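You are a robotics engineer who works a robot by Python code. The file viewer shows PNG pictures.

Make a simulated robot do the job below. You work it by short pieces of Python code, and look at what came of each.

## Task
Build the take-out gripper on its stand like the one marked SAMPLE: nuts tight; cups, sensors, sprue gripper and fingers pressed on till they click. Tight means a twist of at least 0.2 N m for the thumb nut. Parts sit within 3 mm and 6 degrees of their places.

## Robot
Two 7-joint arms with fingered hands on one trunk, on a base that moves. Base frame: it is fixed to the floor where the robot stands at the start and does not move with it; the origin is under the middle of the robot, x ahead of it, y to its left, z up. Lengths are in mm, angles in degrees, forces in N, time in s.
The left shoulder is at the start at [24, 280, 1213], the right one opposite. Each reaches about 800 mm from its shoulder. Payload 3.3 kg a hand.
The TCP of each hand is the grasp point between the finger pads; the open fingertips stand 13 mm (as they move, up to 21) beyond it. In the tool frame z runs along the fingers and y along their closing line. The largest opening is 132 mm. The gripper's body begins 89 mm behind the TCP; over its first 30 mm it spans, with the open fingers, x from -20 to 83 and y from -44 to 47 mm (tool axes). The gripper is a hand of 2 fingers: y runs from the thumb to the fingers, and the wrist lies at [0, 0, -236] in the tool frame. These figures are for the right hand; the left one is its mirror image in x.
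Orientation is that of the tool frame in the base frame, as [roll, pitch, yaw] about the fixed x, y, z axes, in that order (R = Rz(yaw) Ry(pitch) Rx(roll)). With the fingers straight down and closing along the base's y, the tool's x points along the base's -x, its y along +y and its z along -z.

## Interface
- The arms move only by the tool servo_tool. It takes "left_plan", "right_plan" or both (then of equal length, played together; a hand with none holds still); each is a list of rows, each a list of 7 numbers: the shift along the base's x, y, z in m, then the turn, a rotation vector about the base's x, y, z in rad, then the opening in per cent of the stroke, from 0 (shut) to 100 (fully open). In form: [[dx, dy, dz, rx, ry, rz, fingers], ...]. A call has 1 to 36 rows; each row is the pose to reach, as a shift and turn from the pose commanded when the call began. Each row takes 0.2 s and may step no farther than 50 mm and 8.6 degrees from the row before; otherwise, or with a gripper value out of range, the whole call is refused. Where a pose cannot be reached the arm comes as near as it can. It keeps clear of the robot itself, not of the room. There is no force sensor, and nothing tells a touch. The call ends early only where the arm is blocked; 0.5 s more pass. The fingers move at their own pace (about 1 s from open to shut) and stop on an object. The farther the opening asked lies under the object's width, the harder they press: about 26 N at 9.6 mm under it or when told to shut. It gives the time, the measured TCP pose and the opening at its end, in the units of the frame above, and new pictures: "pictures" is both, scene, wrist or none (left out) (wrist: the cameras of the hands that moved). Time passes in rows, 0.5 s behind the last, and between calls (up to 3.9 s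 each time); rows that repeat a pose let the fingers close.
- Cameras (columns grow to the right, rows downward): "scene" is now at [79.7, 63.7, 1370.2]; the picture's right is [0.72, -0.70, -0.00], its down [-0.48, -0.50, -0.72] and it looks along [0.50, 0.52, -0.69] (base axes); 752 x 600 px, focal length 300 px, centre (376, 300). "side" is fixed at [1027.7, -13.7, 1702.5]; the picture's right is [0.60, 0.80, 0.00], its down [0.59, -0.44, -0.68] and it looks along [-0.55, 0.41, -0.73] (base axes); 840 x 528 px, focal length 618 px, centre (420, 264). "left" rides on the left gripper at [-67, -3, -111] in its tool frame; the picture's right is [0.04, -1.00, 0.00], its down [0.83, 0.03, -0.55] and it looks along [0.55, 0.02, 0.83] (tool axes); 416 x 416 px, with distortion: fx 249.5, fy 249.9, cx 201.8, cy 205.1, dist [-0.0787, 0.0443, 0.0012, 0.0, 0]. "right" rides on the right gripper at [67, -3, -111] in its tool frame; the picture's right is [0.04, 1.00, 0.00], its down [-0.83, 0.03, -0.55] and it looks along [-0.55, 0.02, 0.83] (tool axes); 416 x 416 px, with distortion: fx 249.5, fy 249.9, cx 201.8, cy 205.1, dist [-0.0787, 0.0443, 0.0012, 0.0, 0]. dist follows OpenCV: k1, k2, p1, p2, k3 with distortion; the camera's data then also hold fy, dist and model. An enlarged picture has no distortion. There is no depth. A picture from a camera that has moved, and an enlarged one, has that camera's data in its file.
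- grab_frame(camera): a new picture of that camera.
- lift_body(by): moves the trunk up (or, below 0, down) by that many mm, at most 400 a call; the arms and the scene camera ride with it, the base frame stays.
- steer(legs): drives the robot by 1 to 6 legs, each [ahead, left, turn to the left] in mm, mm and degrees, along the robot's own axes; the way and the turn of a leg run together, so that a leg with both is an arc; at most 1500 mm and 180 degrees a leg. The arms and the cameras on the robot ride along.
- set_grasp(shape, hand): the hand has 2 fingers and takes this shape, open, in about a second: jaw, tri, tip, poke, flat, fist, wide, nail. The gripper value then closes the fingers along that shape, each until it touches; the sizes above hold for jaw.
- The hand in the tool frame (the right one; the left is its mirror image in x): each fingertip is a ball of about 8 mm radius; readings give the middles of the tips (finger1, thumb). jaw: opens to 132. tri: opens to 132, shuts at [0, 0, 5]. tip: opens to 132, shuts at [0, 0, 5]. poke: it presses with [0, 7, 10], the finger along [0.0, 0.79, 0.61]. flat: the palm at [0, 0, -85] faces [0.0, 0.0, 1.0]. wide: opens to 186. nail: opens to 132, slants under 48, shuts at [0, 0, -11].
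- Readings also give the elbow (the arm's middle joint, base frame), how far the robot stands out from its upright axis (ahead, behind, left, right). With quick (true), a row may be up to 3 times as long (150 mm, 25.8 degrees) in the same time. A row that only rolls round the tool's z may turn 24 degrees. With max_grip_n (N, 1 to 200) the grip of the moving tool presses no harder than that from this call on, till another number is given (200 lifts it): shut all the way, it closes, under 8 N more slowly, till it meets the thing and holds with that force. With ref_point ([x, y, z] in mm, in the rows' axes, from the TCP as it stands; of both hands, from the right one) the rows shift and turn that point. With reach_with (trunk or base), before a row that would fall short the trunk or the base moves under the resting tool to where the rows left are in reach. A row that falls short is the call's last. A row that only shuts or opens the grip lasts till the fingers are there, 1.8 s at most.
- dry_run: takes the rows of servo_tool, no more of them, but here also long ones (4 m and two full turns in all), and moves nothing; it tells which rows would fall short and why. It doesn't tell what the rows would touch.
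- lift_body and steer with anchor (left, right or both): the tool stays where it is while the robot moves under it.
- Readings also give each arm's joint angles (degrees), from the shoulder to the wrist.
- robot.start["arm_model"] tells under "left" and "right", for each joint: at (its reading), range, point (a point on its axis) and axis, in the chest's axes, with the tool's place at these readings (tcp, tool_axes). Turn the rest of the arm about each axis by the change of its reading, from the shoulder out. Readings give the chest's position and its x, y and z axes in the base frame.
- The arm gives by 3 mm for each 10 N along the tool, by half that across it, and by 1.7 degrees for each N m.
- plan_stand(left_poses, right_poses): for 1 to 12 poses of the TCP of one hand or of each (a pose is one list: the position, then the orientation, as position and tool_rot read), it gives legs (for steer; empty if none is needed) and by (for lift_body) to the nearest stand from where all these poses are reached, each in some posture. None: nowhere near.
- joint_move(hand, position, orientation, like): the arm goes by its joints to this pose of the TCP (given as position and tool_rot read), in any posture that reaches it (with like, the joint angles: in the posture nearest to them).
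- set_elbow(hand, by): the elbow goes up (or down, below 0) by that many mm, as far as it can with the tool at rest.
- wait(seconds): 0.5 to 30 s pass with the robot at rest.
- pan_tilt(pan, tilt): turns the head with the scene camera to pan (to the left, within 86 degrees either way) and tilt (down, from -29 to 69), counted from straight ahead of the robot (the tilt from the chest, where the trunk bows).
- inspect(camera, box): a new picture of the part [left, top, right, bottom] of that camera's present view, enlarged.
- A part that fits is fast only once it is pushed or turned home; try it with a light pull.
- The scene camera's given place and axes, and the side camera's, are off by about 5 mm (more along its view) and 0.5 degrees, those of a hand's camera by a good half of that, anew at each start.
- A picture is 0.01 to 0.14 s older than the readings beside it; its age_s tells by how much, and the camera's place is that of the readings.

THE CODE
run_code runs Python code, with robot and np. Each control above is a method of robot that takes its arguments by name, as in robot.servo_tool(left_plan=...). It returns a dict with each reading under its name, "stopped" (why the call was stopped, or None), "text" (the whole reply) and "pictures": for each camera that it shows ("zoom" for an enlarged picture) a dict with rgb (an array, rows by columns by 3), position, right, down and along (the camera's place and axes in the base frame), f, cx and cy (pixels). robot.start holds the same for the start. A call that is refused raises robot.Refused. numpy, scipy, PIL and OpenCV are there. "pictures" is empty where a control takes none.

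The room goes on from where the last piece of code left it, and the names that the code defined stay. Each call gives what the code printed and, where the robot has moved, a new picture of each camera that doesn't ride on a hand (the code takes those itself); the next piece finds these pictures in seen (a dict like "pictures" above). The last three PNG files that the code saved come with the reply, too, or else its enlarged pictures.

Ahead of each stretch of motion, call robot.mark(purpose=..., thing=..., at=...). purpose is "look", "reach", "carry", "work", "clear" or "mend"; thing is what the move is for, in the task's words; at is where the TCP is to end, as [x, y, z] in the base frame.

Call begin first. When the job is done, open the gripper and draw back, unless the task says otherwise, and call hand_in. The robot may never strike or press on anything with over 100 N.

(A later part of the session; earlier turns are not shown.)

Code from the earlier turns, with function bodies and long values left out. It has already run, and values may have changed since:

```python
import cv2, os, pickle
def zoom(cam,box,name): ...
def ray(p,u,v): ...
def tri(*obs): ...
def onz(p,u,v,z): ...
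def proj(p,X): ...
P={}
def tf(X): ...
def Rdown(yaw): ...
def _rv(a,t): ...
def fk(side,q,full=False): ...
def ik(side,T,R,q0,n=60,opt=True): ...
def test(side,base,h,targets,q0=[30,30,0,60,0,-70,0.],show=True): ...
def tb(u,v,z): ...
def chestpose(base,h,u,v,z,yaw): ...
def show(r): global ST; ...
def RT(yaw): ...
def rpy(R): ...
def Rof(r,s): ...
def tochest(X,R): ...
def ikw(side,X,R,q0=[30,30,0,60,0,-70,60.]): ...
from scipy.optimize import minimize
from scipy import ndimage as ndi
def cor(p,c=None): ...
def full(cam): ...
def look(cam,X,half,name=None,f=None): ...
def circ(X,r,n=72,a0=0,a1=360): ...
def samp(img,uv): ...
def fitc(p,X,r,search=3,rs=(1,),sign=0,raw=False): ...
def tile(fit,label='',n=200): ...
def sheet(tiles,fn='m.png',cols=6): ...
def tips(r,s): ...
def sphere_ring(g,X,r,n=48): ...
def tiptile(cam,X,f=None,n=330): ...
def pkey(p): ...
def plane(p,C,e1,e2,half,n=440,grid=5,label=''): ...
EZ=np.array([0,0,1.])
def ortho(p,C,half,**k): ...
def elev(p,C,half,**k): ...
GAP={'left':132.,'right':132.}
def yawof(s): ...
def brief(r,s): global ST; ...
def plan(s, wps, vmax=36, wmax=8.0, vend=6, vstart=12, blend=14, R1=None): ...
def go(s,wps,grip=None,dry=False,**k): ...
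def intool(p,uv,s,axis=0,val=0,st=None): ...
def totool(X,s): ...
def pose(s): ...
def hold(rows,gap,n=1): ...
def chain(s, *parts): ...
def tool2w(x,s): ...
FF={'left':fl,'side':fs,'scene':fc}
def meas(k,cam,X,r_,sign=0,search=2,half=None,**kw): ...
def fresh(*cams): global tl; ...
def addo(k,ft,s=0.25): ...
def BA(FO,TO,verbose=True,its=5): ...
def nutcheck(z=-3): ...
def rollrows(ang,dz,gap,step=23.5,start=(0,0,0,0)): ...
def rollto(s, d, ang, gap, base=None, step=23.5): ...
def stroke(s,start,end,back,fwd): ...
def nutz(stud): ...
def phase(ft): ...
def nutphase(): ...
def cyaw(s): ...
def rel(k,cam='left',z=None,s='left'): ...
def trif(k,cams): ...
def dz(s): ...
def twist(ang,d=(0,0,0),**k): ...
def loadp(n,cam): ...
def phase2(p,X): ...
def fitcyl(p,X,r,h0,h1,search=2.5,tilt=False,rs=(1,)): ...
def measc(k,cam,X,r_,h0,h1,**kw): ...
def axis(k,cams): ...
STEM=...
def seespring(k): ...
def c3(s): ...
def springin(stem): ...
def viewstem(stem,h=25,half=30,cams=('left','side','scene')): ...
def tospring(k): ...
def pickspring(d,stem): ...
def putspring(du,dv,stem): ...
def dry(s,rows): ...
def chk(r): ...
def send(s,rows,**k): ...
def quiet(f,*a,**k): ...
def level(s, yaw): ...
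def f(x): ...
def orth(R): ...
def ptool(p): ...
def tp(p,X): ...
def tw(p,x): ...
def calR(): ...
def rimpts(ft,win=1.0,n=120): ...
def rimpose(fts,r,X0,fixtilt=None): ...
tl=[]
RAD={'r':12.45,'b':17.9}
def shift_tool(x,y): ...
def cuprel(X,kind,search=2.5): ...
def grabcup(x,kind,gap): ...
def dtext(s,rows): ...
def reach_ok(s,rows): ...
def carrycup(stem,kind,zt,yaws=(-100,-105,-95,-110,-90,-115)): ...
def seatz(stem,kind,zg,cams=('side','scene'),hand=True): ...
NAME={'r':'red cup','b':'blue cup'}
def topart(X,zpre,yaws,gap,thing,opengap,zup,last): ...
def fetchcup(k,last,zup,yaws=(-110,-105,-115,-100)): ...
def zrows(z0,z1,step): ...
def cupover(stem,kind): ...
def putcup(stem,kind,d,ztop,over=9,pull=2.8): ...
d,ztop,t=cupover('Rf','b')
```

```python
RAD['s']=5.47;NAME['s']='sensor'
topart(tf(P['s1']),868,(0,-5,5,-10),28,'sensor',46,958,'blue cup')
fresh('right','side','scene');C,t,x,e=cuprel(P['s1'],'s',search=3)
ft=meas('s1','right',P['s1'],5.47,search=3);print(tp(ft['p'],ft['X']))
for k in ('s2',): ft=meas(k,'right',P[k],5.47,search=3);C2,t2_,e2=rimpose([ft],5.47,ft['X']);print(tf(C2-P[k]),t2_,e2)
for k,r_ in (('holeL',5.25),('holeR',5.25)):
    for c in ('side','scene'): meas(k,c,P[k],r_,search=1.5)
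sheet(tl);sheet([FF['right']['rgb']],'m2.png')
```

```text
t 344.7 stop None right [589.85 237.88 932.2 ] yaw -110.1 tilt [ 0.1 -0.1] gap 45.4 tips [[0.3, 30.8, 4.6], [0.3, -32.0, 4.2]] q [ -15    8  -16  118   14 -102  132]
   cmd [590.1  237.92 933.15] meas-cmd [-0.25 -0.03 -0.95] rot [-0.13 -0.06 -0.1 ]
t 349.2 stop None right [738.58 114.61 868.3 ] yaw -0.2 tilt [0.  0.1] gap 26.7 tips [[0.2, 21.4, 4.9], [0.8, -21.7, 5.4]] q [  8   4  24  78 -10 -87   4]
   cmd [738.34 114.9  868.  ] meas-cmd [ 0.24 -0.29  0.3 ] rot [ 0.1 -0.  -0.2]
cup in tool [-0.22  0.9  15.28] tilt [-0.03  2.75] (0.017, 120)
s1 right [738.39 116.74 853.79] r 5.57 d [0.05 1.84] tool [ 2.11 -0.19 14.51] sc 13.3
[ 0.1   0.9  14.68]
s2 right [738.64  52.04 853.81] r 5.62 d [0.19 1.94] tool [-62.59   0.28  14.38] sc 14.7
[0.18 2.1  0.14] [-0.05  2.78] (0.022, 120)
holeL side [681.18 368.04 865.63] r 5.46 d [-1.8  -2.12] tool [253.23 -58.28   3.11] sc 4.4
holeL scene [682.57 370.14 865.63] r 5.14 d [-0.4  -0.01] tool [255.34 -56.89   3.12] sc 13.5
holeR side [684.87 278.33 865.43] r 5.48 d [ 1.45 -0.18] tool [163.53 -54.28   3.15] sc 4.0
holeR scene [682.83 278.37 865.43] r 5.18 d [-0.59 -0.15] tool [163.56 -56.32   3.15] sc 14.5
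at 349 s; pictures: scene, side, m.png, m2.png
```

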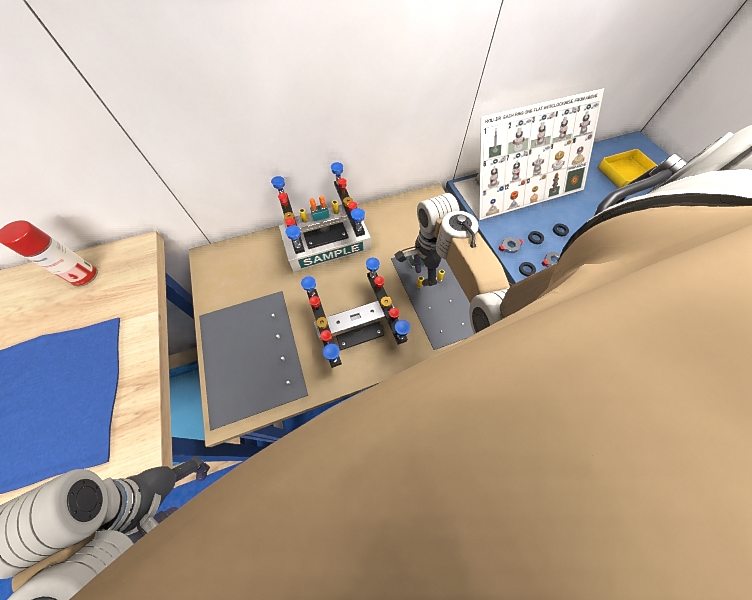

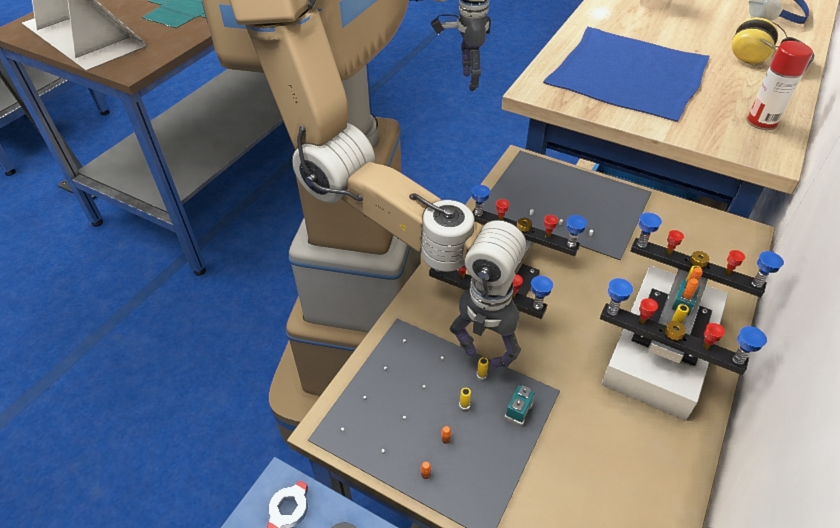

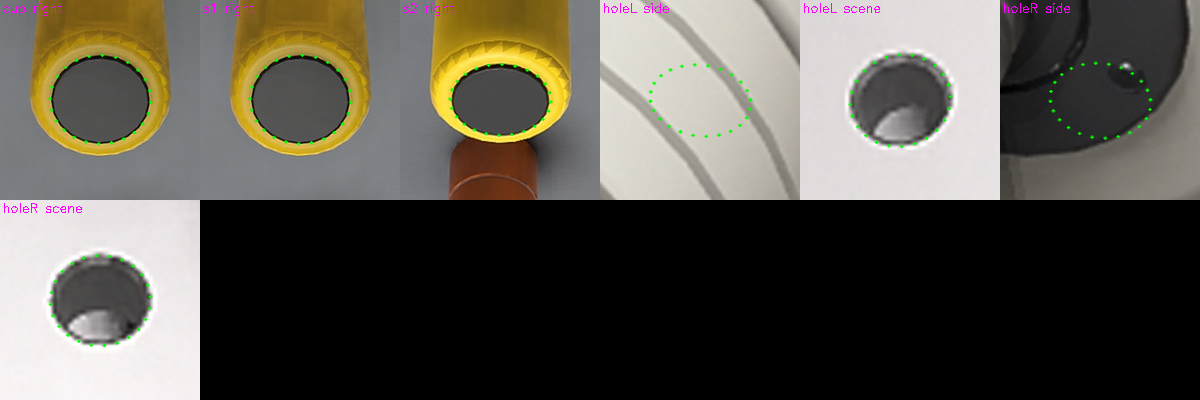

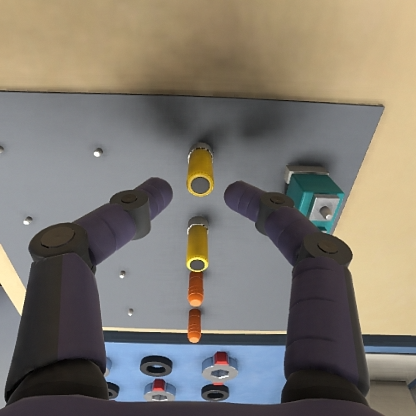

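```python
def grab(x,ztool,gap,force=10,x0=0.0):
    c=c3('right');d=shift_tool(x[0]-x0,x[1]);z=c[2]-(x[2]-ztool)
    send('right',chain('right',('go',[(c[0]+d[0],c[1]+d[1],c[2]-6,0,gap),(c[0]+d[0],c[1]+d[1],z,0,gap-3)],dict(vmax=9,blend=2)),('grip',0,1)),max_grip_n=force)
def carry(T,zh,zt,thing,zlift,yaws=(0,-5,5,-10,10),zend=None):
    c=c3('right');robot.mark(purpose='carry',thing=thing,at=list(tb(T[0],T[1],zend or zh-15)))
    for bu in (0,10,-10):
        for yw in yaws:
            dy=yw-cyaw('right');wp=[(c[0],c[1],zlift,0,0),(690+bu,190,zt,dy*.5,0),(T[0],T[1],zt,dy,0),(T[0],T[1],zh,dy,0)]
            if reach_ok('right',chain('right',('go',wp,dict(blend=16,vstart=8)),('go',[(T[0],T[1],zh-25,0,0)]))): return go('right',wp,blend=16,vstart=7)
    raise RuntimeError('no path')
grab(np.array([0.1,0.9,14.7]),-5.3,27)
carry(tf(P['holeL']),913,953,'sensor',892)
fresh('right','side','scene')
Y=P['holeL']+22*EZ;sheet([elev(look(c,Y,36),Y,34,label=c) for c in ('right','side','scene')],'m2.png')
sheet([look('right',P['holeL']+15*EZ,45)['rgb'],cv2.resize(look('side',Y,50)['rgb'],(662,416))])
```

```text
t 351.3 stop None right [737.74 116.41 848.6 ] yaw -0.2 tilt [0.  0.2] gap 13.4 tips [[-0.3, 13.7, 4.9], [-0.2, -14.3, 3.5]] q [  9   5  23  73 -10 -82   4]
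   cmd [739.24 115.   848.  ] meas-cmd [-1.5  1.4  0.6] rot [ 0.2 -0.  -0.2]
t 354.7 stop None right [682.94 372.28 911.8 ] yaw -0.2 tilt [0.  0.1] gap 13.5 tips [[-0.3, 13.7, 4.9], [-0.2, -14.3, 3.5]] q [ 13  -5 -19  82  -5 -95  43]
   cmd [682.98 370.16 913.  ] meas-cmd [-0.04  2.12 -1.2 ] rot [ 0.1 -0.  -0.2]
at 355 s; pictures: scene, side, m2.png, m.png
```

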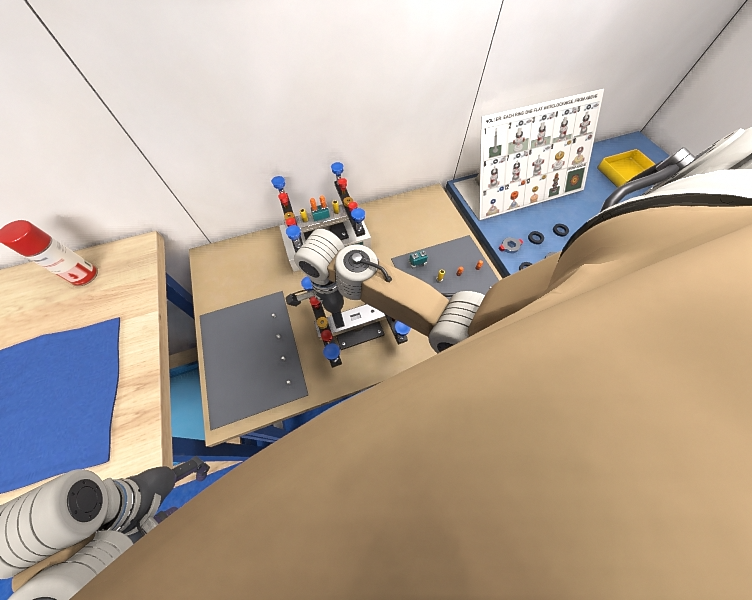

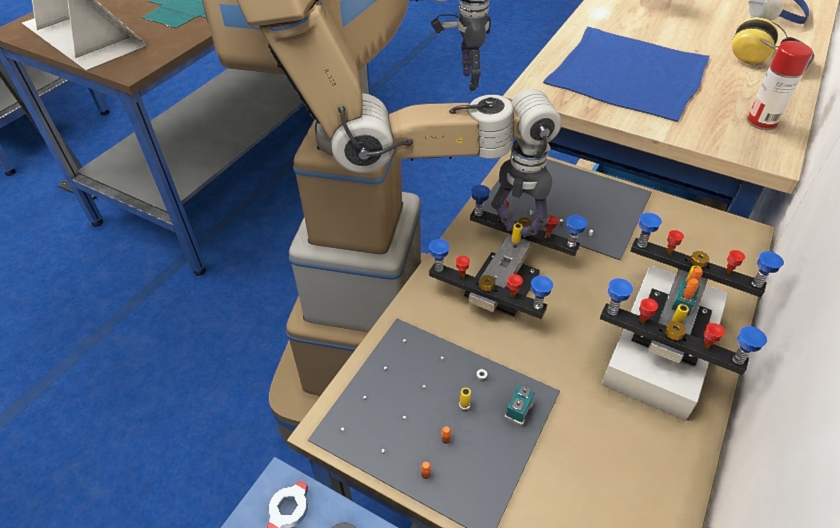

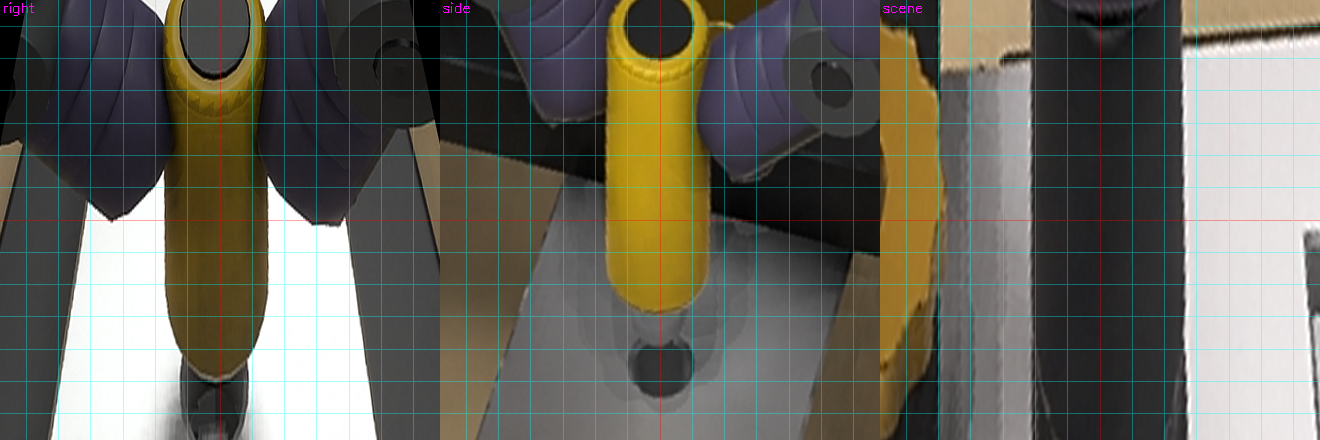

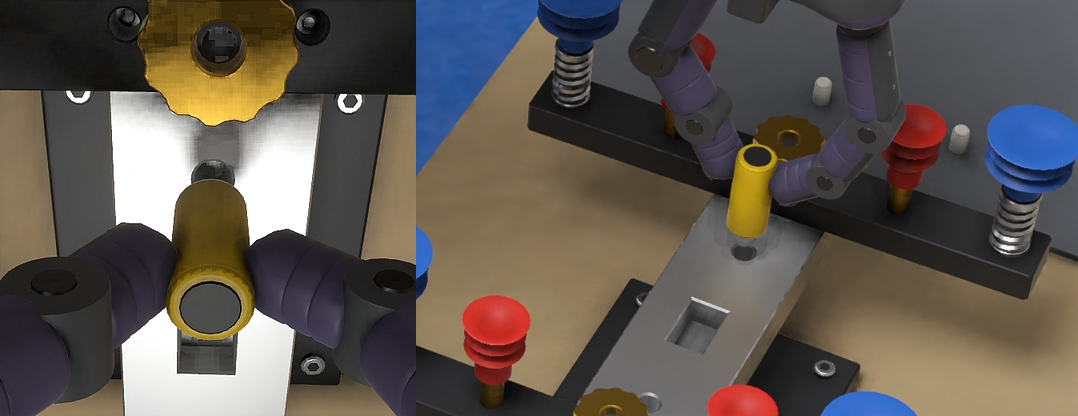

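```python
for k in ('lb','lf','rb','rf'): P['c_'+k]=np.r_[STEM[k][:2],923.4]
def handfix(feats):
    ob=[]
    for k,r_ in feats:
        g=cor(FF['right']);uv=proj(g,P[k])
        if not(15<uv[0]<400 and 15<uv[1]<400): print('  not in view',k);continue
        ft=quiet(meas,k,'right',P[k],r_,search=3);ok=abs(ft['r']-r_)<0.3 and ft['score']>5.5
        print('  ',k,tf(ft['X']-P[k])[:2],'r %.2f sc %.1f'%(ft['r'],ft['score']),ok)
        if ok: ob.append((P[k],*ray(cor(ft['p']),*ft['uv'])))
    A=[np.eye(3)/1.5];b=[np.zeros(3)]
    for X,o,d in ob: Mx=(np.eye(3)-np.outer(d,d))/.25;A.append(Mx);b.append(Mx@(X-o))
    dl=np.linalg.lstsq(np.vstack(A),np.concatenate(b),rcond=None)[0];print('  hand camera shift',tf(dl),'res',np.round((np.vstack(A)@dl-np.concatenate(b))[3:]*.25,2));return dl
def shifted(p,dl): g=cor(p);g['position']=g['position']+dl;return g
def arcfit(p,g,X,r,search=3):
    # the near half of a horizontal circle (the foot of an upright cylinder); returns the pixel of its centre
    d=X-g['position'];d[2]=0;d/=np.linalg.norm(d);e=np.cross(d,EZ);px=p['f']/((X-g['position'])@g['along']);sg=max(.7,.07*px)
    im=p['rgb'].astype(float);img=ndi.gaussian_filter(im,(sg,sg,0));a=np.radians(np.linspace(-85,85,50));dirs=np.outer(-np.cos(a),d)+np.outer(np.sin(a),e);dr=max(.2,1.2/px)
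    def sc(x):
        C=X+x[0]*d+x[1]*e;A_=samp(img,proj(g,C+(r-dr)*dirs));B_=samp(img,proj(g,C+(r+dr)*dirs));D=A_-B_
        return np.mean(np.sqrt(1+np.maximum(0,D[:,0]-D[:,2])))
    best=max((sc((i,j)),i,j) for i in np.arange(-search,search+.01,.3) for j in np.arange(-2,2.01,.3))
    x=minimize(lambda x:-sc(x),best[1:],method='Nelder-Mead',options=dict(xatol=.01,initial_simplex=np.array(best[1:])+np.array([[0,0],[.2,0],[0,.2]]))).x
    C=X+x[0]*d+x[1]*e;tl.append(tile(dict(p=p,r=r,px=px,uv=proj(g,C),ring=proj(g,C+r*dirs[::3])),'foot'));return proj(g,C)
def sensorover(hole,feats):
    fresh('right','side');dl=handfix(feats)
    Xt=tw(FF['right'],(0,0,-5.3));a=quiet(meas,'st','right',Xt,5.5,search=3);b=quiet(meas,'st','side',Xt+dl,5.47,search=3)
    T,e=tri((shifted(a['p'],dl),*a['uv']),(cor(b['p']),*b['uv']));C,t,e2=rimpose([a],5.47,a['X']);print('top',tf(T),e,'disc tilt',t-np.array([0,2.76]),'in tool',tp(a['p'],T-dl))
    F=T-37*EZ;pa=look('right',F-dl,14,f=FF['right']);pb=look('side',F,14,f=FF['side']);ga=shifted(pa,dl);gb=cor(pb)
    B,e=tri((ga,*arcfit(pa,ga,F,7.85)),(gb,*arcfit(pb,gb,F,7.85)));n=(T-B)/np.linalg.norm(T-B);print('foot',tf(B),e,'length %.1f'%np.linalg.norm(T-B),'tilt',np.degrees(tf(n)[:2]))
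    tipp=B-9*n;d=tf(P[hole]-tipp)[:2];print('move',d);sheet(tl);return d,T[2],np.degrees(tf(n)[:2])
d,ztop,t=sensorover('holeL',[('nutL',4.8),('holeL',5.25),('c_lb',12.45),('c_lf',12.45)])
```

```text
nutL [0.83 0.69] r 4.71 sc 7.8 True
   holeL [0.85 1.1 ] r 5.28 sc 7.0 True
   c_lb [0.88 1.16] r 12.47 sc 10.4 True
   c_lf [0.58 0.95] r 12.45 sc 10.1 True
  hand camera shift [-0.79 -1.04 -0.21] res [ 0.15 -0.23  0.07  0.    0.15 -0.06 -0.06  0.16 -0.05 -0.08 -0.04  0.04]
top [682.98 369.37 918.49] [0.03, 0.03] disc tilt [ 0.41 -0.22] in tool [-1.82  0.38 -5.43]
foot [682.74 369.64 881.5 ] [0.04, 0.04] length 37.0 tilt [ 0.38 -0.42]
move [0.3  0.45]
at 355 s; pictures: m.png
```

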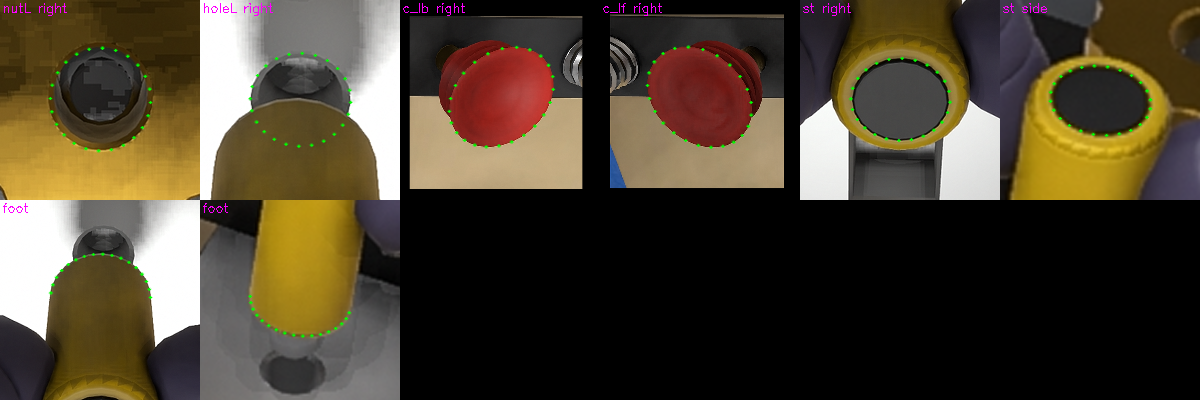

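```python
def topz(X,r_,search=3.5):
    ft=quiet(meas,'top','side',X,r_,search=search);O,d=ray(cor(ft['p']),*ft['uv']);h=(X-O)[:2]@d[:2]/(d[:2]@d[:2]);Y=O+h*d
    print('   top z %.2f off %.2f r %.2f'%(Y[2],np.linalg.norm((Y-X)[:2]),ft['r']));return Y[2]
def press(thing,d,ztop,seat,zfun,over=9,pull=2.8,pre=3):
    c=c3('right');zs=c[2]-(ztop-seat)
    go('right',[(c[0]+d[0],c[1]+d[1],c[2]-2.5,0,0),(c[0]+d[0],c[1]+d[1],zs+pre,0,0)],vmax=4,vstart=3,vend=3,blend=1)
    fresh('right','side');z=zfun(seat+pre)
    if z>seat+pre+1.2: sheet(tl);raise RuntimeError('held up at %.1f'%z)
    robot.mark(purpose='work',thing=thing,at=list(tb(c[0]+d[0],c[1]+d[1],zs-over)))
    send('right',[[0,0,0,0,0,0,0]]+zrows(zs+pre,zs-over,2.4),max_grip_n=200)
    z1=zfun(seat)
    if z1>seat+0.6: sheet(tl);raise RuntimeError('not home')
    send('right',zrows(zs-over,zs+z1-seat+pull,3),max_grip_n=5)
    z2=zfun(seat);sheet(tl)
    if z2>z1+0.35: raise RuntimeError('came loose')
    print('HOLDS')
press('sensor',d,ztop,902.6,lambda z:topz(np.r_[P['holeL'][:2],z],5.47))
```

```text
t 356.6 stop None right [682.77 370.17 899.2 ] yaw -0.2 tilt [0.  0.1] gap 13.5 tips [[-0.3, 13.7, 4.9], [-0.2, -14.3, 3.5]] q [ 13  -5 -19  79  -5 -92  43]
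   cmd [683.28 370.61 900.11] meas-cmd [-0.51 -0.44 -0.91] rot [ 0.1 -0.  -0.2]
   top z 905.89 off 0.06 r 5.50
t 358.0 stop None right [682.55 373.12 893.8 ] yaw -0.3 tilt [0.4 0.2] gap 14.1 tips [[-0.3, 11.7, 4.5], [0.5, -12.3, 2.9]] q [ 13  -5 -20  77  -5 -91  43]
   cmd [683.28 370.61 888.11] meas-cmd [-0.73  2.5   5.69] rot [ 0.2 -0.4 -0.3]
   top z 902.32 off 0.24 r 5.50
t 359.1 stop None right [683.37 373.73 897.5 ] yaw -0.2 tilt [0.2 0.2] gap 13.0 tips [[-0.2, 13.9, 5.2], [-0.5, -13.8, 3.9]] q [ 13  -5 -20  79  -5 -92  43]
   cmd [683.28 370.61 899.64] meas-cmd [ 0.1   3.12 -2.14] rot [ 0.2 -0.2 -0.2]
   top z 902.59 off 0.02 r 5.46
HOLDS
at 359 s; pictures: scene, side, m.png
```

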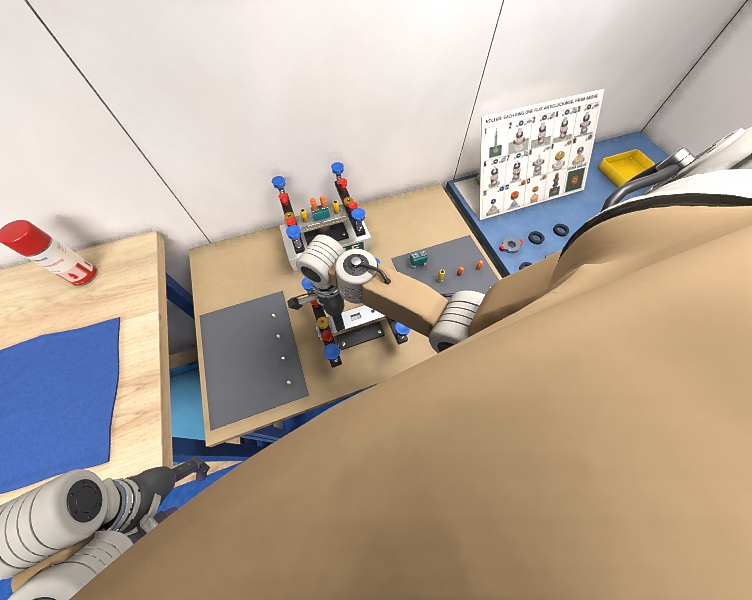

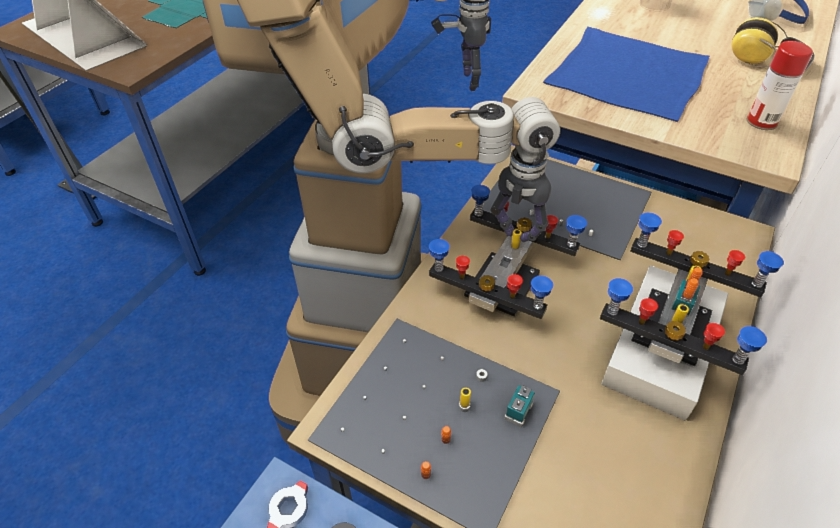

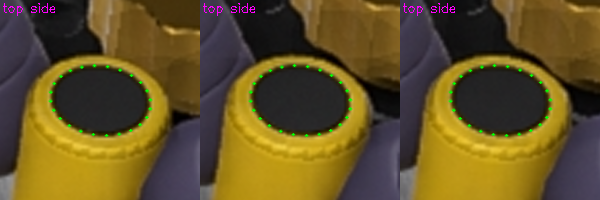

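```python
print({k:np.round(tf(v),2).tolist() for k,v in P.items()})
print(c3('right'),GAP)
```

```text
{'studLtop': [682.9, 408.17, 892.97], 'studRtop': [683.25, 240.65, 893.13], 'holeL': [682.98, 370.16, 865.63], 'holeR': [683.41, 278.51, 865.43], 'pinLf': [665.09, 408.31, 872.73], 'pinLb': [700.9, 408.05, 873.1], 'pinRf': [665.21, 240.85, 872.55], 'pinRb': [701.44, 240.73, 872.9], 'cRf': [660.5, 220.98, 864.45], 'cRb': [706.77, 221.59, 864.82], 'cLf': [659.67, 426.67, 865.17], 'pk1': [691.36, 337.11, 865.0], 'pk2': [691.03, 311.17, 865.67], 'pk3': [675.49, 311.34, 864.74], 'pk4': [675.74, 337.07, 864.8], 'boltRf': [646.99, 274.29, 815.22], 'boltLf': [646.89, 374.41, 815.26], 'A_long_f': [600.2, 665.73, 856.14], 'A_short_f': [646.46, 666.88, 843.22], 'A_short_b': [741.84, 670.55, 842.85], 'A_long_b': [788.06, 672.57, 856.7], 'A_hole': [693.95, 669.84, 819.29], 'A_hf': [676.01, 669.26, 819.48], 'A_hb': [711.92, 670.45, 819.28], 'B_long_f': [609.84, 565.05, 856.97], 'B_short_f': [655.52, 564.41, 843.52], 'B_short_b': [751.13, 565.0, 843.22], 'B_long_b': [797.01, 565.53, 856.72], 'B_hole': [703.32, 565.6, 819.29], 'B_hf': [685.4, 565.59, 819.36], 'B_hb': [721.27, 565.6, 819.19], 'nut1': [631.96, 612.18, 822.47], 'nut2': [701.66, 608.83, 822.37], 'sp1': [610.43, 526.83, 834.97], 'sp2': [773.52, 611.42, 835.14], 'sp3': [813.97, 616.74, 834.83], 'sp4': [830.88, 679.43, 834.52], 'peg1': [592.93, 530.47, 817.79], 'peg2': [657.76, 531.1, 817.28], 'peg3': [722.24, 531.49, 817.06], 'peg4': [786.89, 531.39, 816.87], 'matL_fl': [553.22, 729.43, 805.03], 'matL_fr': [554.47, 495.47, 804.08], 'matL_br': [867.41, 495.75, 806.35], 'b1': [588.84, 114.49, 833.39], 'b2': [588.97, 49.65, 833.49], 'b3': [589.07, -15.15, 833.52], 'b4': [589.18, -79.99, 833.57], 'r1': [663.57, 114.66, 833.5],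 'r2': [663.71, 49.88, 833.51], 'r3': [663.81, -14.94, 833.58], 'r4': [663.92, -79.77, 833.6], 's1': [738.34, 114.9, 853.79], 's2': [738.46, 50.1, 853.81], 'f1': [737.82, -14.16, 840.05], 'f2': [738.3, -78.47, 839.34], 'g1': [817.61, 98.82, 856.27], 'g2': [817.61, 72.62, 855.99], 'matR_fl': [554.2, 154.47, 803.29], 'matR_fr': [554.72, -119.42, 803.15], 'matR_bl': [867.69, 154.74, 804.4], 'Sb_Lf': [893.03, 408.18, 997.42], 'Sb_Rf': [893.36, 240.95, 997.35], 'Sb_Rb': [1080.82, 241.51, 997.1], 'Sr_Rb': [1034.95, 241.44, 983.14], 'Sr_Lf': [938.93, 408.39, 983.29], 'Sf1': [985.61, 336.76, 992.2], 'Sf2': [985.04, 311.05, 992.49], 'Ss_R': [987.07, 279.09, 962.61], 'Rhb': [700.33, 241.24, 878.66], 'Rhf': [664.33, 241.24, 878.66], 'SnutR': [986.41, 241.71, 955.21], 'SnutL': [986.23, 409.29, 955.39], 'ShbR': [1004.19, 241.24, 938.44], 'ShbL': [1004.89, 413.14, 935.88], 'nutR': [683.25, 240.65, 896.13], 'Lhb': [700.9, 408.17, 878.97], 'Lhf': [664.9, 408.17, 878.97], 'nutL': [682.9, 408.17, 895.97], 'c_lb': [730.81, 409.35, 923.4], 'c_lf': [634.99, 406.96, 923.4], 'c_rb': [731.15, 241.68, 923.4], 'c_rf': [635.51, 238.87, 923.4]}
[683.28 370.61 899.64] {'left': 44.99999999999999, 'right': 0.0}
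at 359 s; pictures: none, as the robot has not moved
```

```python
fresh('side','scene','right')
from PIL import Image
Image.fromarray(FF['side']['rgb']).resize((1680,1056)).save('side.png')
Image.fromarray(FF['scene']['rgb']).resize((1504,1200)).save('scene.png')
```

```text
at 359 s; pictures: side.png, scene.png
```

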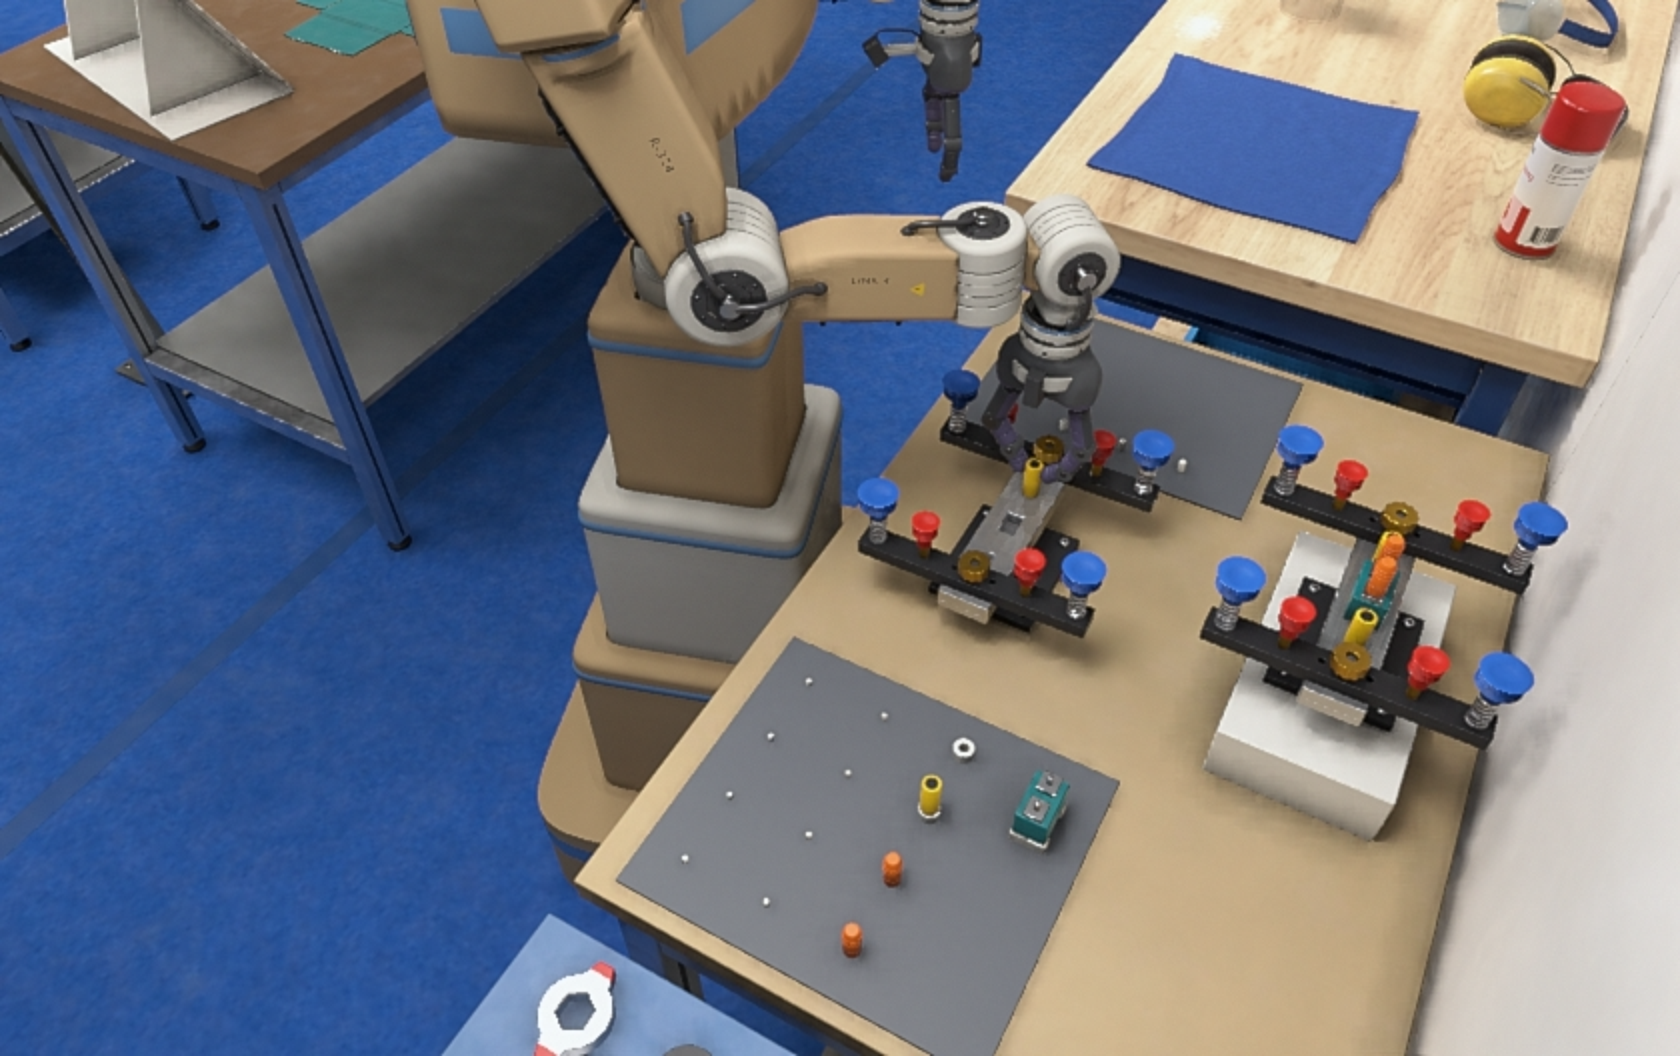

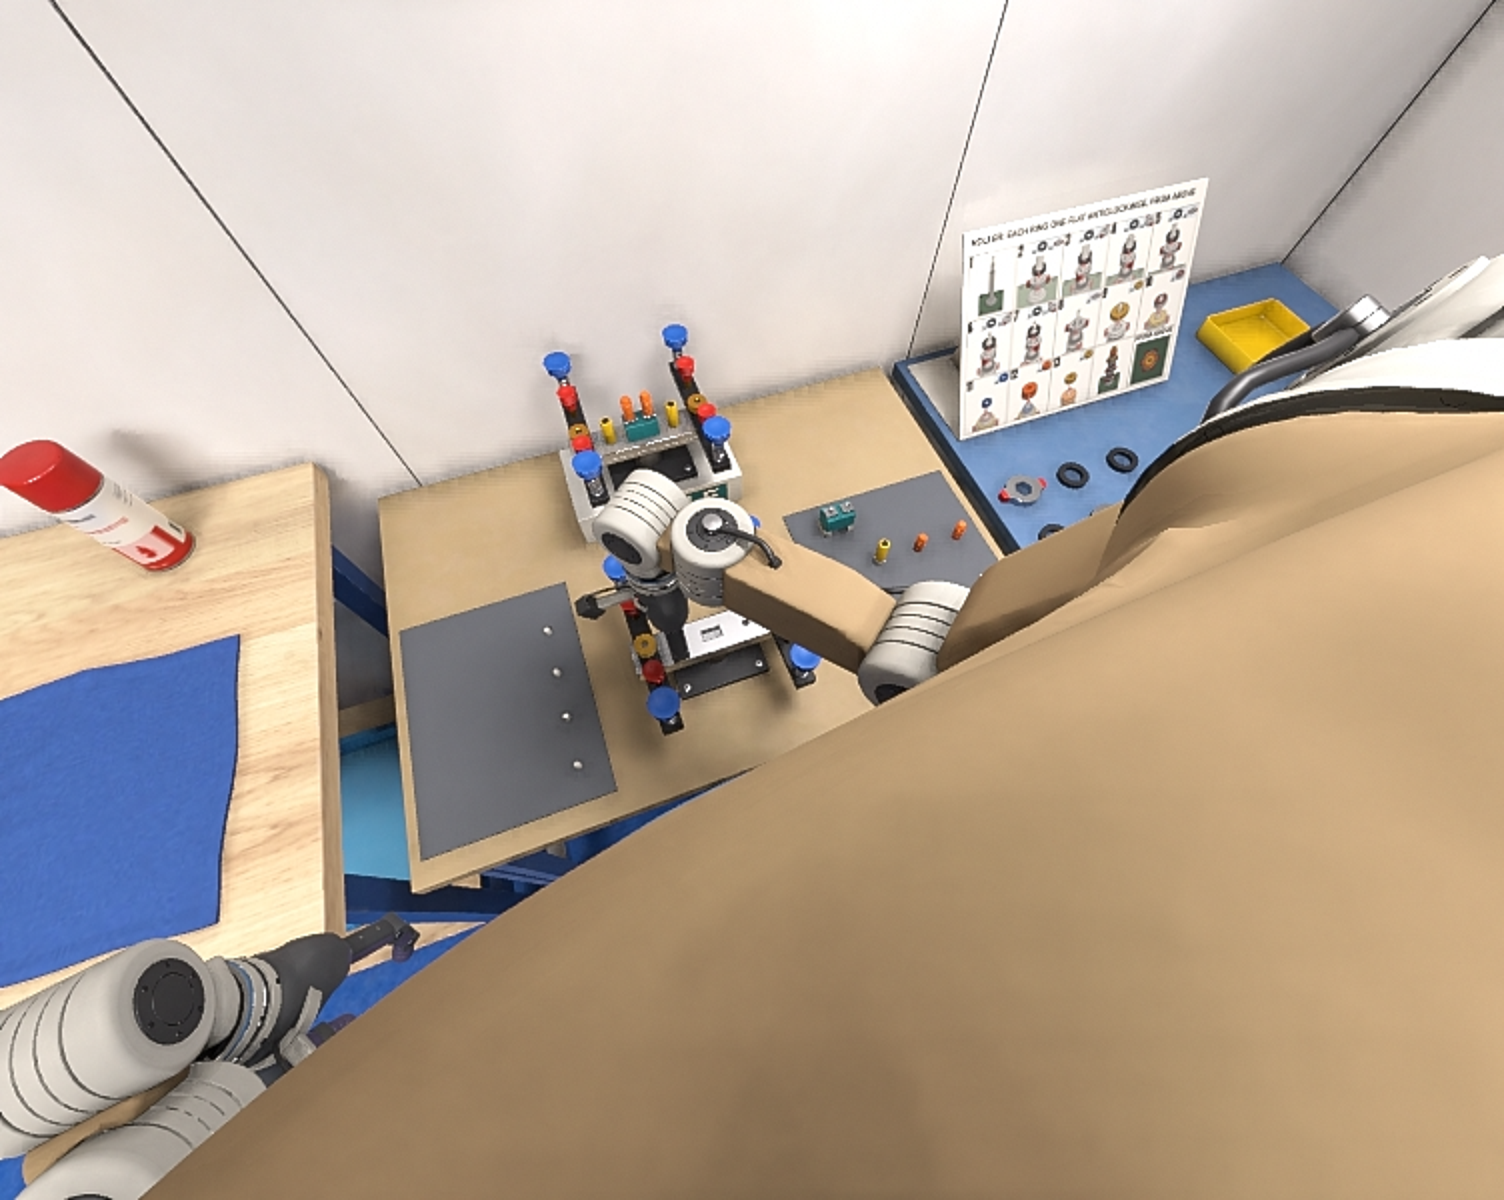

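```python
topart(tf(P['s2']),868,(0,-5,5,-10),28,'sensor',28,948,'sensor')
print(c3('right'),cyaw('right'))
fresh('right','side');ft=meas('s2','right',P['s2'],5.47,search=3); x=tp(ft['p'],ft['X']);print(x)
meas('s2','side',P['s2'],5.47,search=3)
sheet(tl)
```

```text
t 360.1 stop None right [683.32 372.88 898.4 ] yaw -0.2 tilt [0.2 0.2] gap 28.3 tips [[0.3, 21.9, 4.5], [-0.2, -22.5, 4.6]] q [ 13  -5 -19  79  -5 -92  43]
   cmd [683.28 370.61 899.64] meas-cmd [ 0.04  2.27 -1.24] rot [ 0.2 -0.2 -0.2]
t 364.1 stop None right [737.61  51.72 869.1 ] yaw -0.2 tilt [0.2 0.2] gap 28.1 tips [[0.3, 21.9, 4.5], [-0.2, -22.5, 4.6]] q [  9   7  34  75 -13 -86  -3]
   cmd [738.46  50.1  868.  ] meas-cmd [-0.84  1.62  1.1 ] rot [ 0.2 -0.2 -0.2]
[738.46  50.1  868.  ] 0.0
s2 right [740.2   51.03 853.81] r 5.59 d [1.74 0.93] tool [-0.73  2.54 15.29] sc 12.4
[-0.94  1.51 15.01]
s2 side [738.52  50.18 853.81] r 5.49 d [0.07 0.08] tool [-1.59  0.86 15.29] sc 10.6
at 364 s; pictures: scene, side, m.png
```

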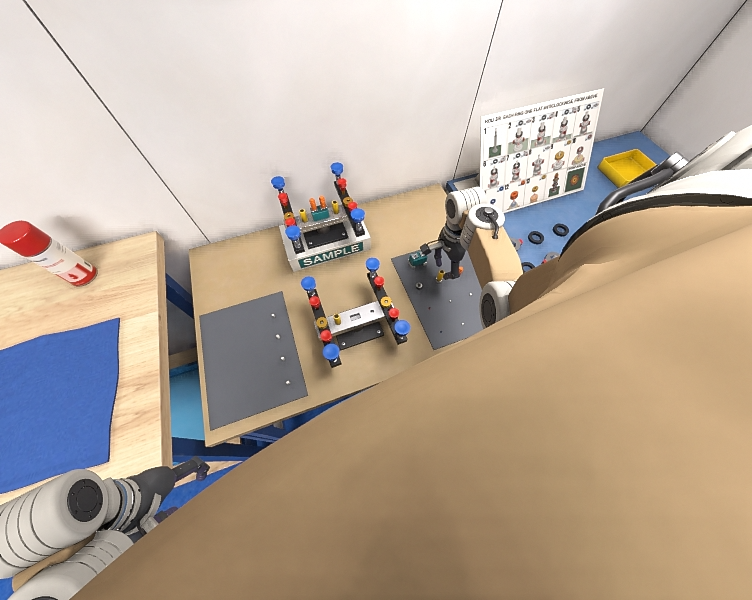

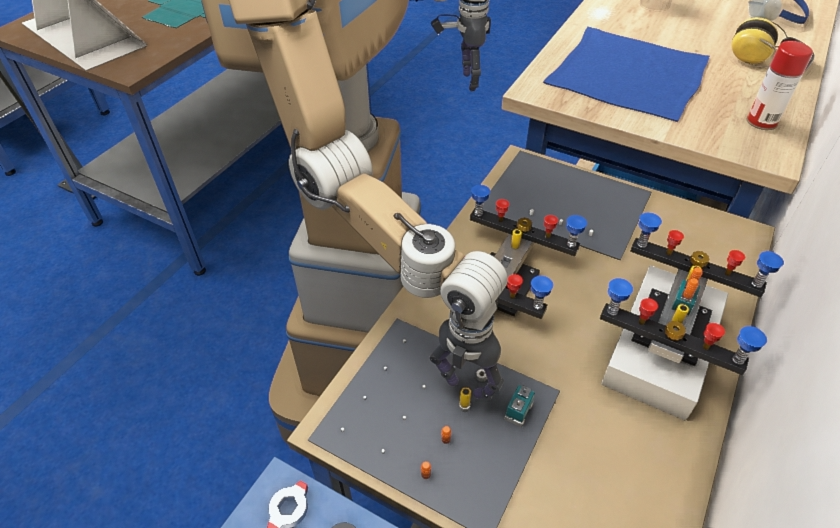

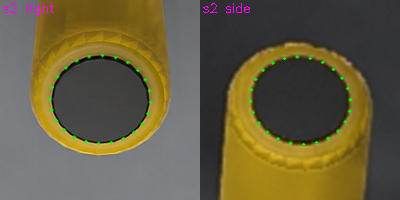

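```python
robot.mark(purpose='reach',thing='sensor',at=list(tb(738.5,50.1,848)))
grab(x,-5.3,27)
fresh('right','side')
ft=meas('s2','right',P['s2'],5.47,search=3);print(tp(ft['p'],ft['X']))
meas('s2','side',P['s2'],5.47,search=3)
tl.append(np.array(Image.fromarray(look('right',P['s2']-10*EZ,30)['rgb']).resize((200,200))))
tl.append(np.array(Image.fromarray(look('side',P['s2']-15*EZ,35)['rgb']).resize((200,200))))
sheet(tl)
```

```text
t 366.1 stop None right [738.42  50.59 847.6 ] yaw -0.2 tilt [0.2 0.3] gap 11.5 tips [[0.1, 14.3, 5.1], [-0.2, -12.9, 5.4]] q [ 10   8  33  69 -12 -81  -3]
   cmd [739.96  49.16 847.69] meas-cmd [-1.54  1.43 -0.09] rot [ 0.3 -0.2 -0.2]
s2 right [739.84  49.99 853.81] r 5.61 d [ 1.39 -0.1 ] tool [-0.56  1.44 -6.21] sc 11.4
[-1.41  0.47 -5.82]
s2 side [738.84  50.29 853.81] r 5.5 d [0.38 0.19] tool [-0.26  0.44 -6.21] sc 9.9
at 366 s; pictures: scene, side, m.png
```

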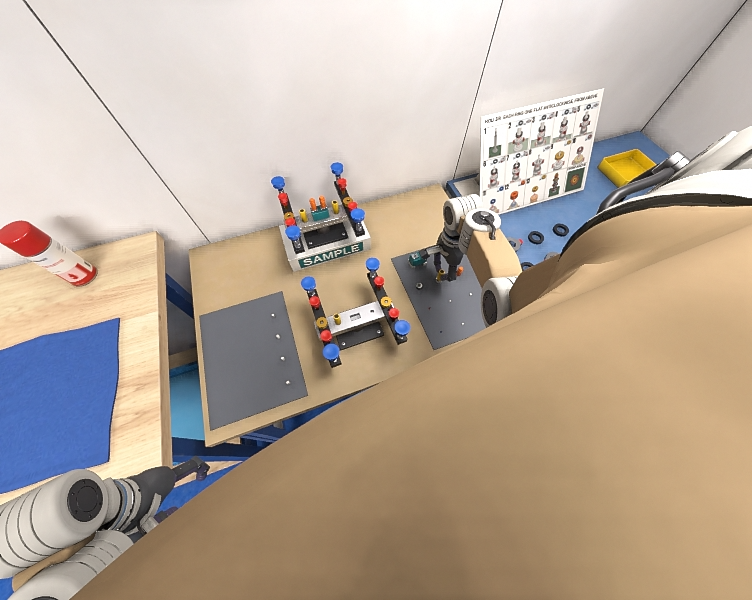

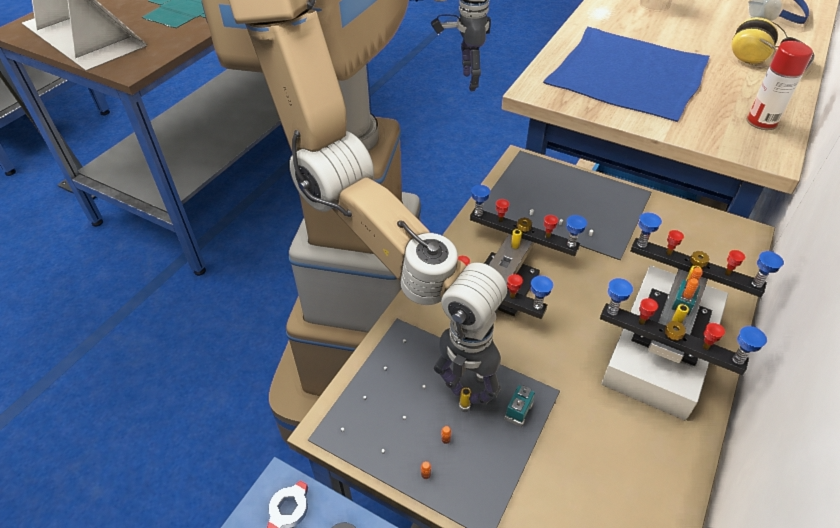

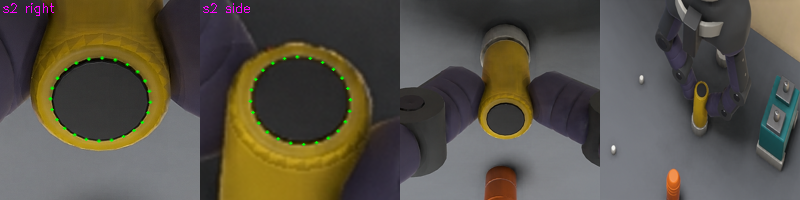

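```python
carry(tf(P['holeR']),913,953,'sensor',892)
P['sL']=np.r_[P['holeL'][:2],902.6]
d,ztop,t=sensorover('holeR',[('holeR',5.25),('nutR',4.8),('c_rb',12.45),('c_rf',12.45),('sL',5.47)])
```

```text
t 369.8 stop None right [683.29 279.01 914.7 ] yaw -0.2 tilt [0.2 0.2] gap 12.3 tips [[0.1, 14.3, 5.1], [-0.4, -13.9, 3.6]] q [  3  -2  -4  94 -10 -98  32]
   cmd [683.41 278.51 913.  ] meas-cmd [-0.12  0.5   1.7 ] rot [ 0.2 -0.2 -0.2]
   holeR [ 0.   -1.18] r 5.25 sc 7.2 True
   nutR [ 0.36 -0.87] r 4.83 sc 13.6 True
   c_rb [-0.01 -0.26] r 12.22 sc 6.0 True
   c_rf [ 0.39 -0.1 ] r 12.38 sc 6.2 True
  not in view sL
  hand camera shift [-0.19  1.15  0.61] res [-0.06 -0.31  0.11  0.22 -0.05  0.12  0.08  0.2  -0.08 -0.22  0.13 -0.16]
top [683.65 278.04 919.89] [0.08, 0.08] disc tilt [ 1.65 -0.22] in tool [-1.82  1.15 -5.88]
foot [682.53 278.37 882.85] [0.0, 0.0] length 37.1 tilt [ 1.74 -0.52]
move [1.16 0.06]
at 370 s; pictures: scene, side, m.png
```

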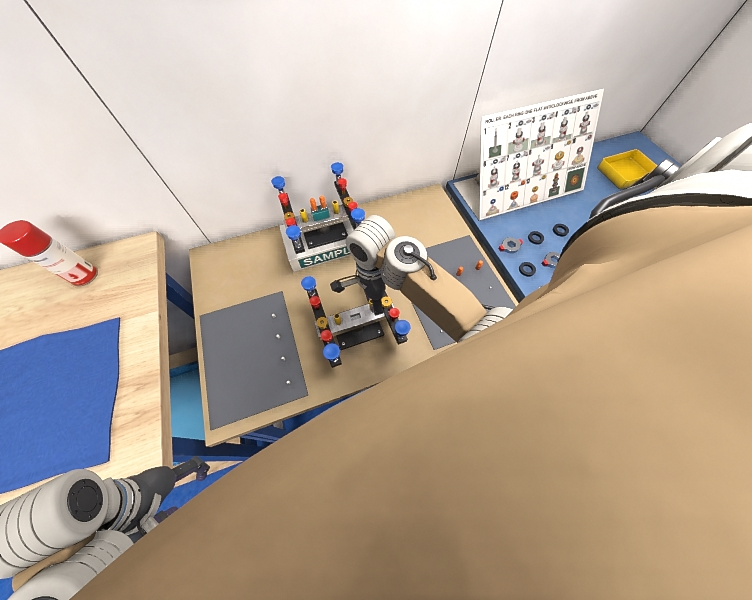

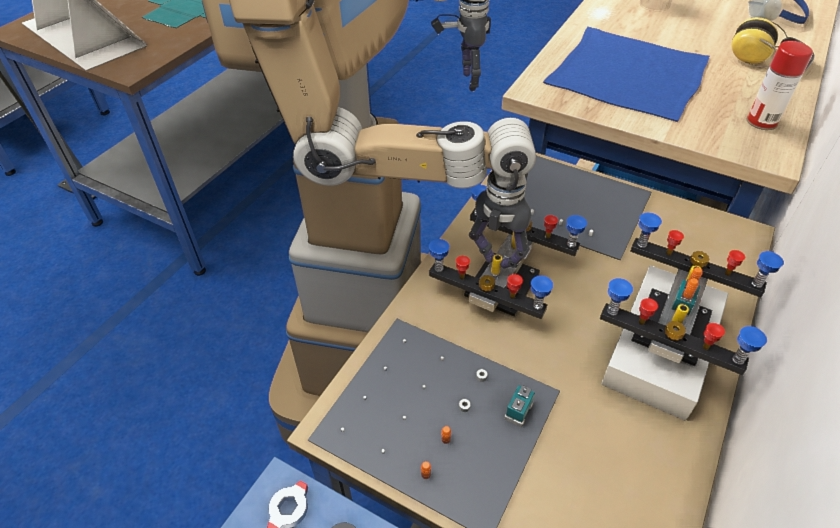

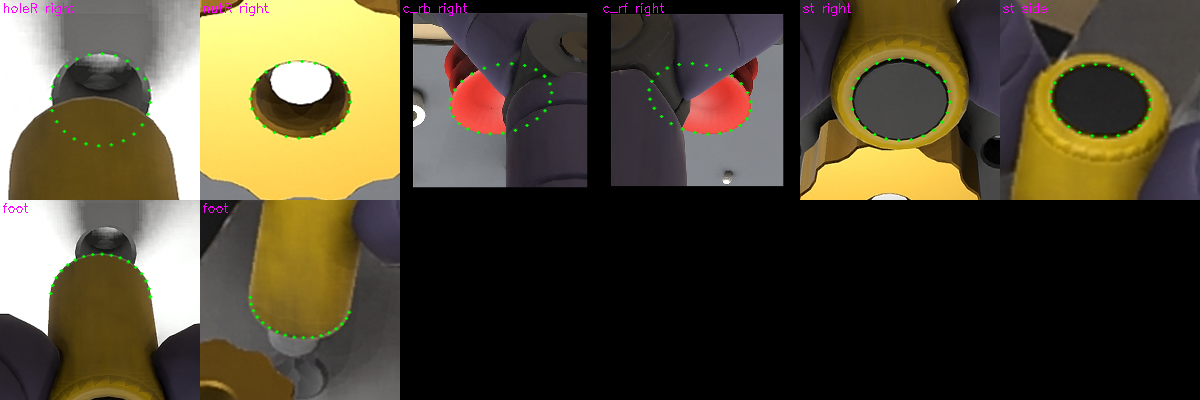

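```python
press('sensor',d*0.85,ztop,902.6,lambda z:topz(np.r_[P['holeR'][:2],z],5.47))
```

```text
t 371.1 stop None right [683.95 279.26 897.7 ] yaw -0.2 tilt [0.2 0.2] gap 12.3 tips [[0.1, 14.3, 5.1], [-0.4, -13.9, 3.6]] q [  4  -1  -5  91  -9 -95  32]
   cmd [684.4  278.57 898.71] meas-cmd [-0.45  0.7  -1.01] rot [ 0.2 -0.2 -0.2]
   top z 903.35 off 1.30 r 5.58
t 372.6 stop None right [683.55 279.11 894.3 ] yaw -0.2 tilt [0.3 0.2] gap 13.1 tips [[-0.2, 12.2, 4.4], [0.0, -12.2, 4.3]] q [  4  -1  -5  90  -9 -93  32]
   cmd [684.4  278.57 886.71] meas-cmd [-0.85  0.55  7.59] rot [ 0.2 -0.3 -0.2]
   top z 902.27 off 0.05 r 5.51
t 373.9 stop None right [683.12 279.86 896.9 ] yaw -0.1 tilt [0.2 0.2] gap 11.3 tips [[0.6, 13.8, 5.2], [-0.6, -13.9, 4.5]] q [  4  -1  -5  91  -9 -94  32]
   cmd [684.4  278.57 898.19] meas-cmd [-1.28  1.29 -1.29] rot [ 0.2 -0.2 -0.1]
   top z 902.26 off 0.02 r 5.51
HOLDS
at 374 s; pictures: scene, side, m.png
```

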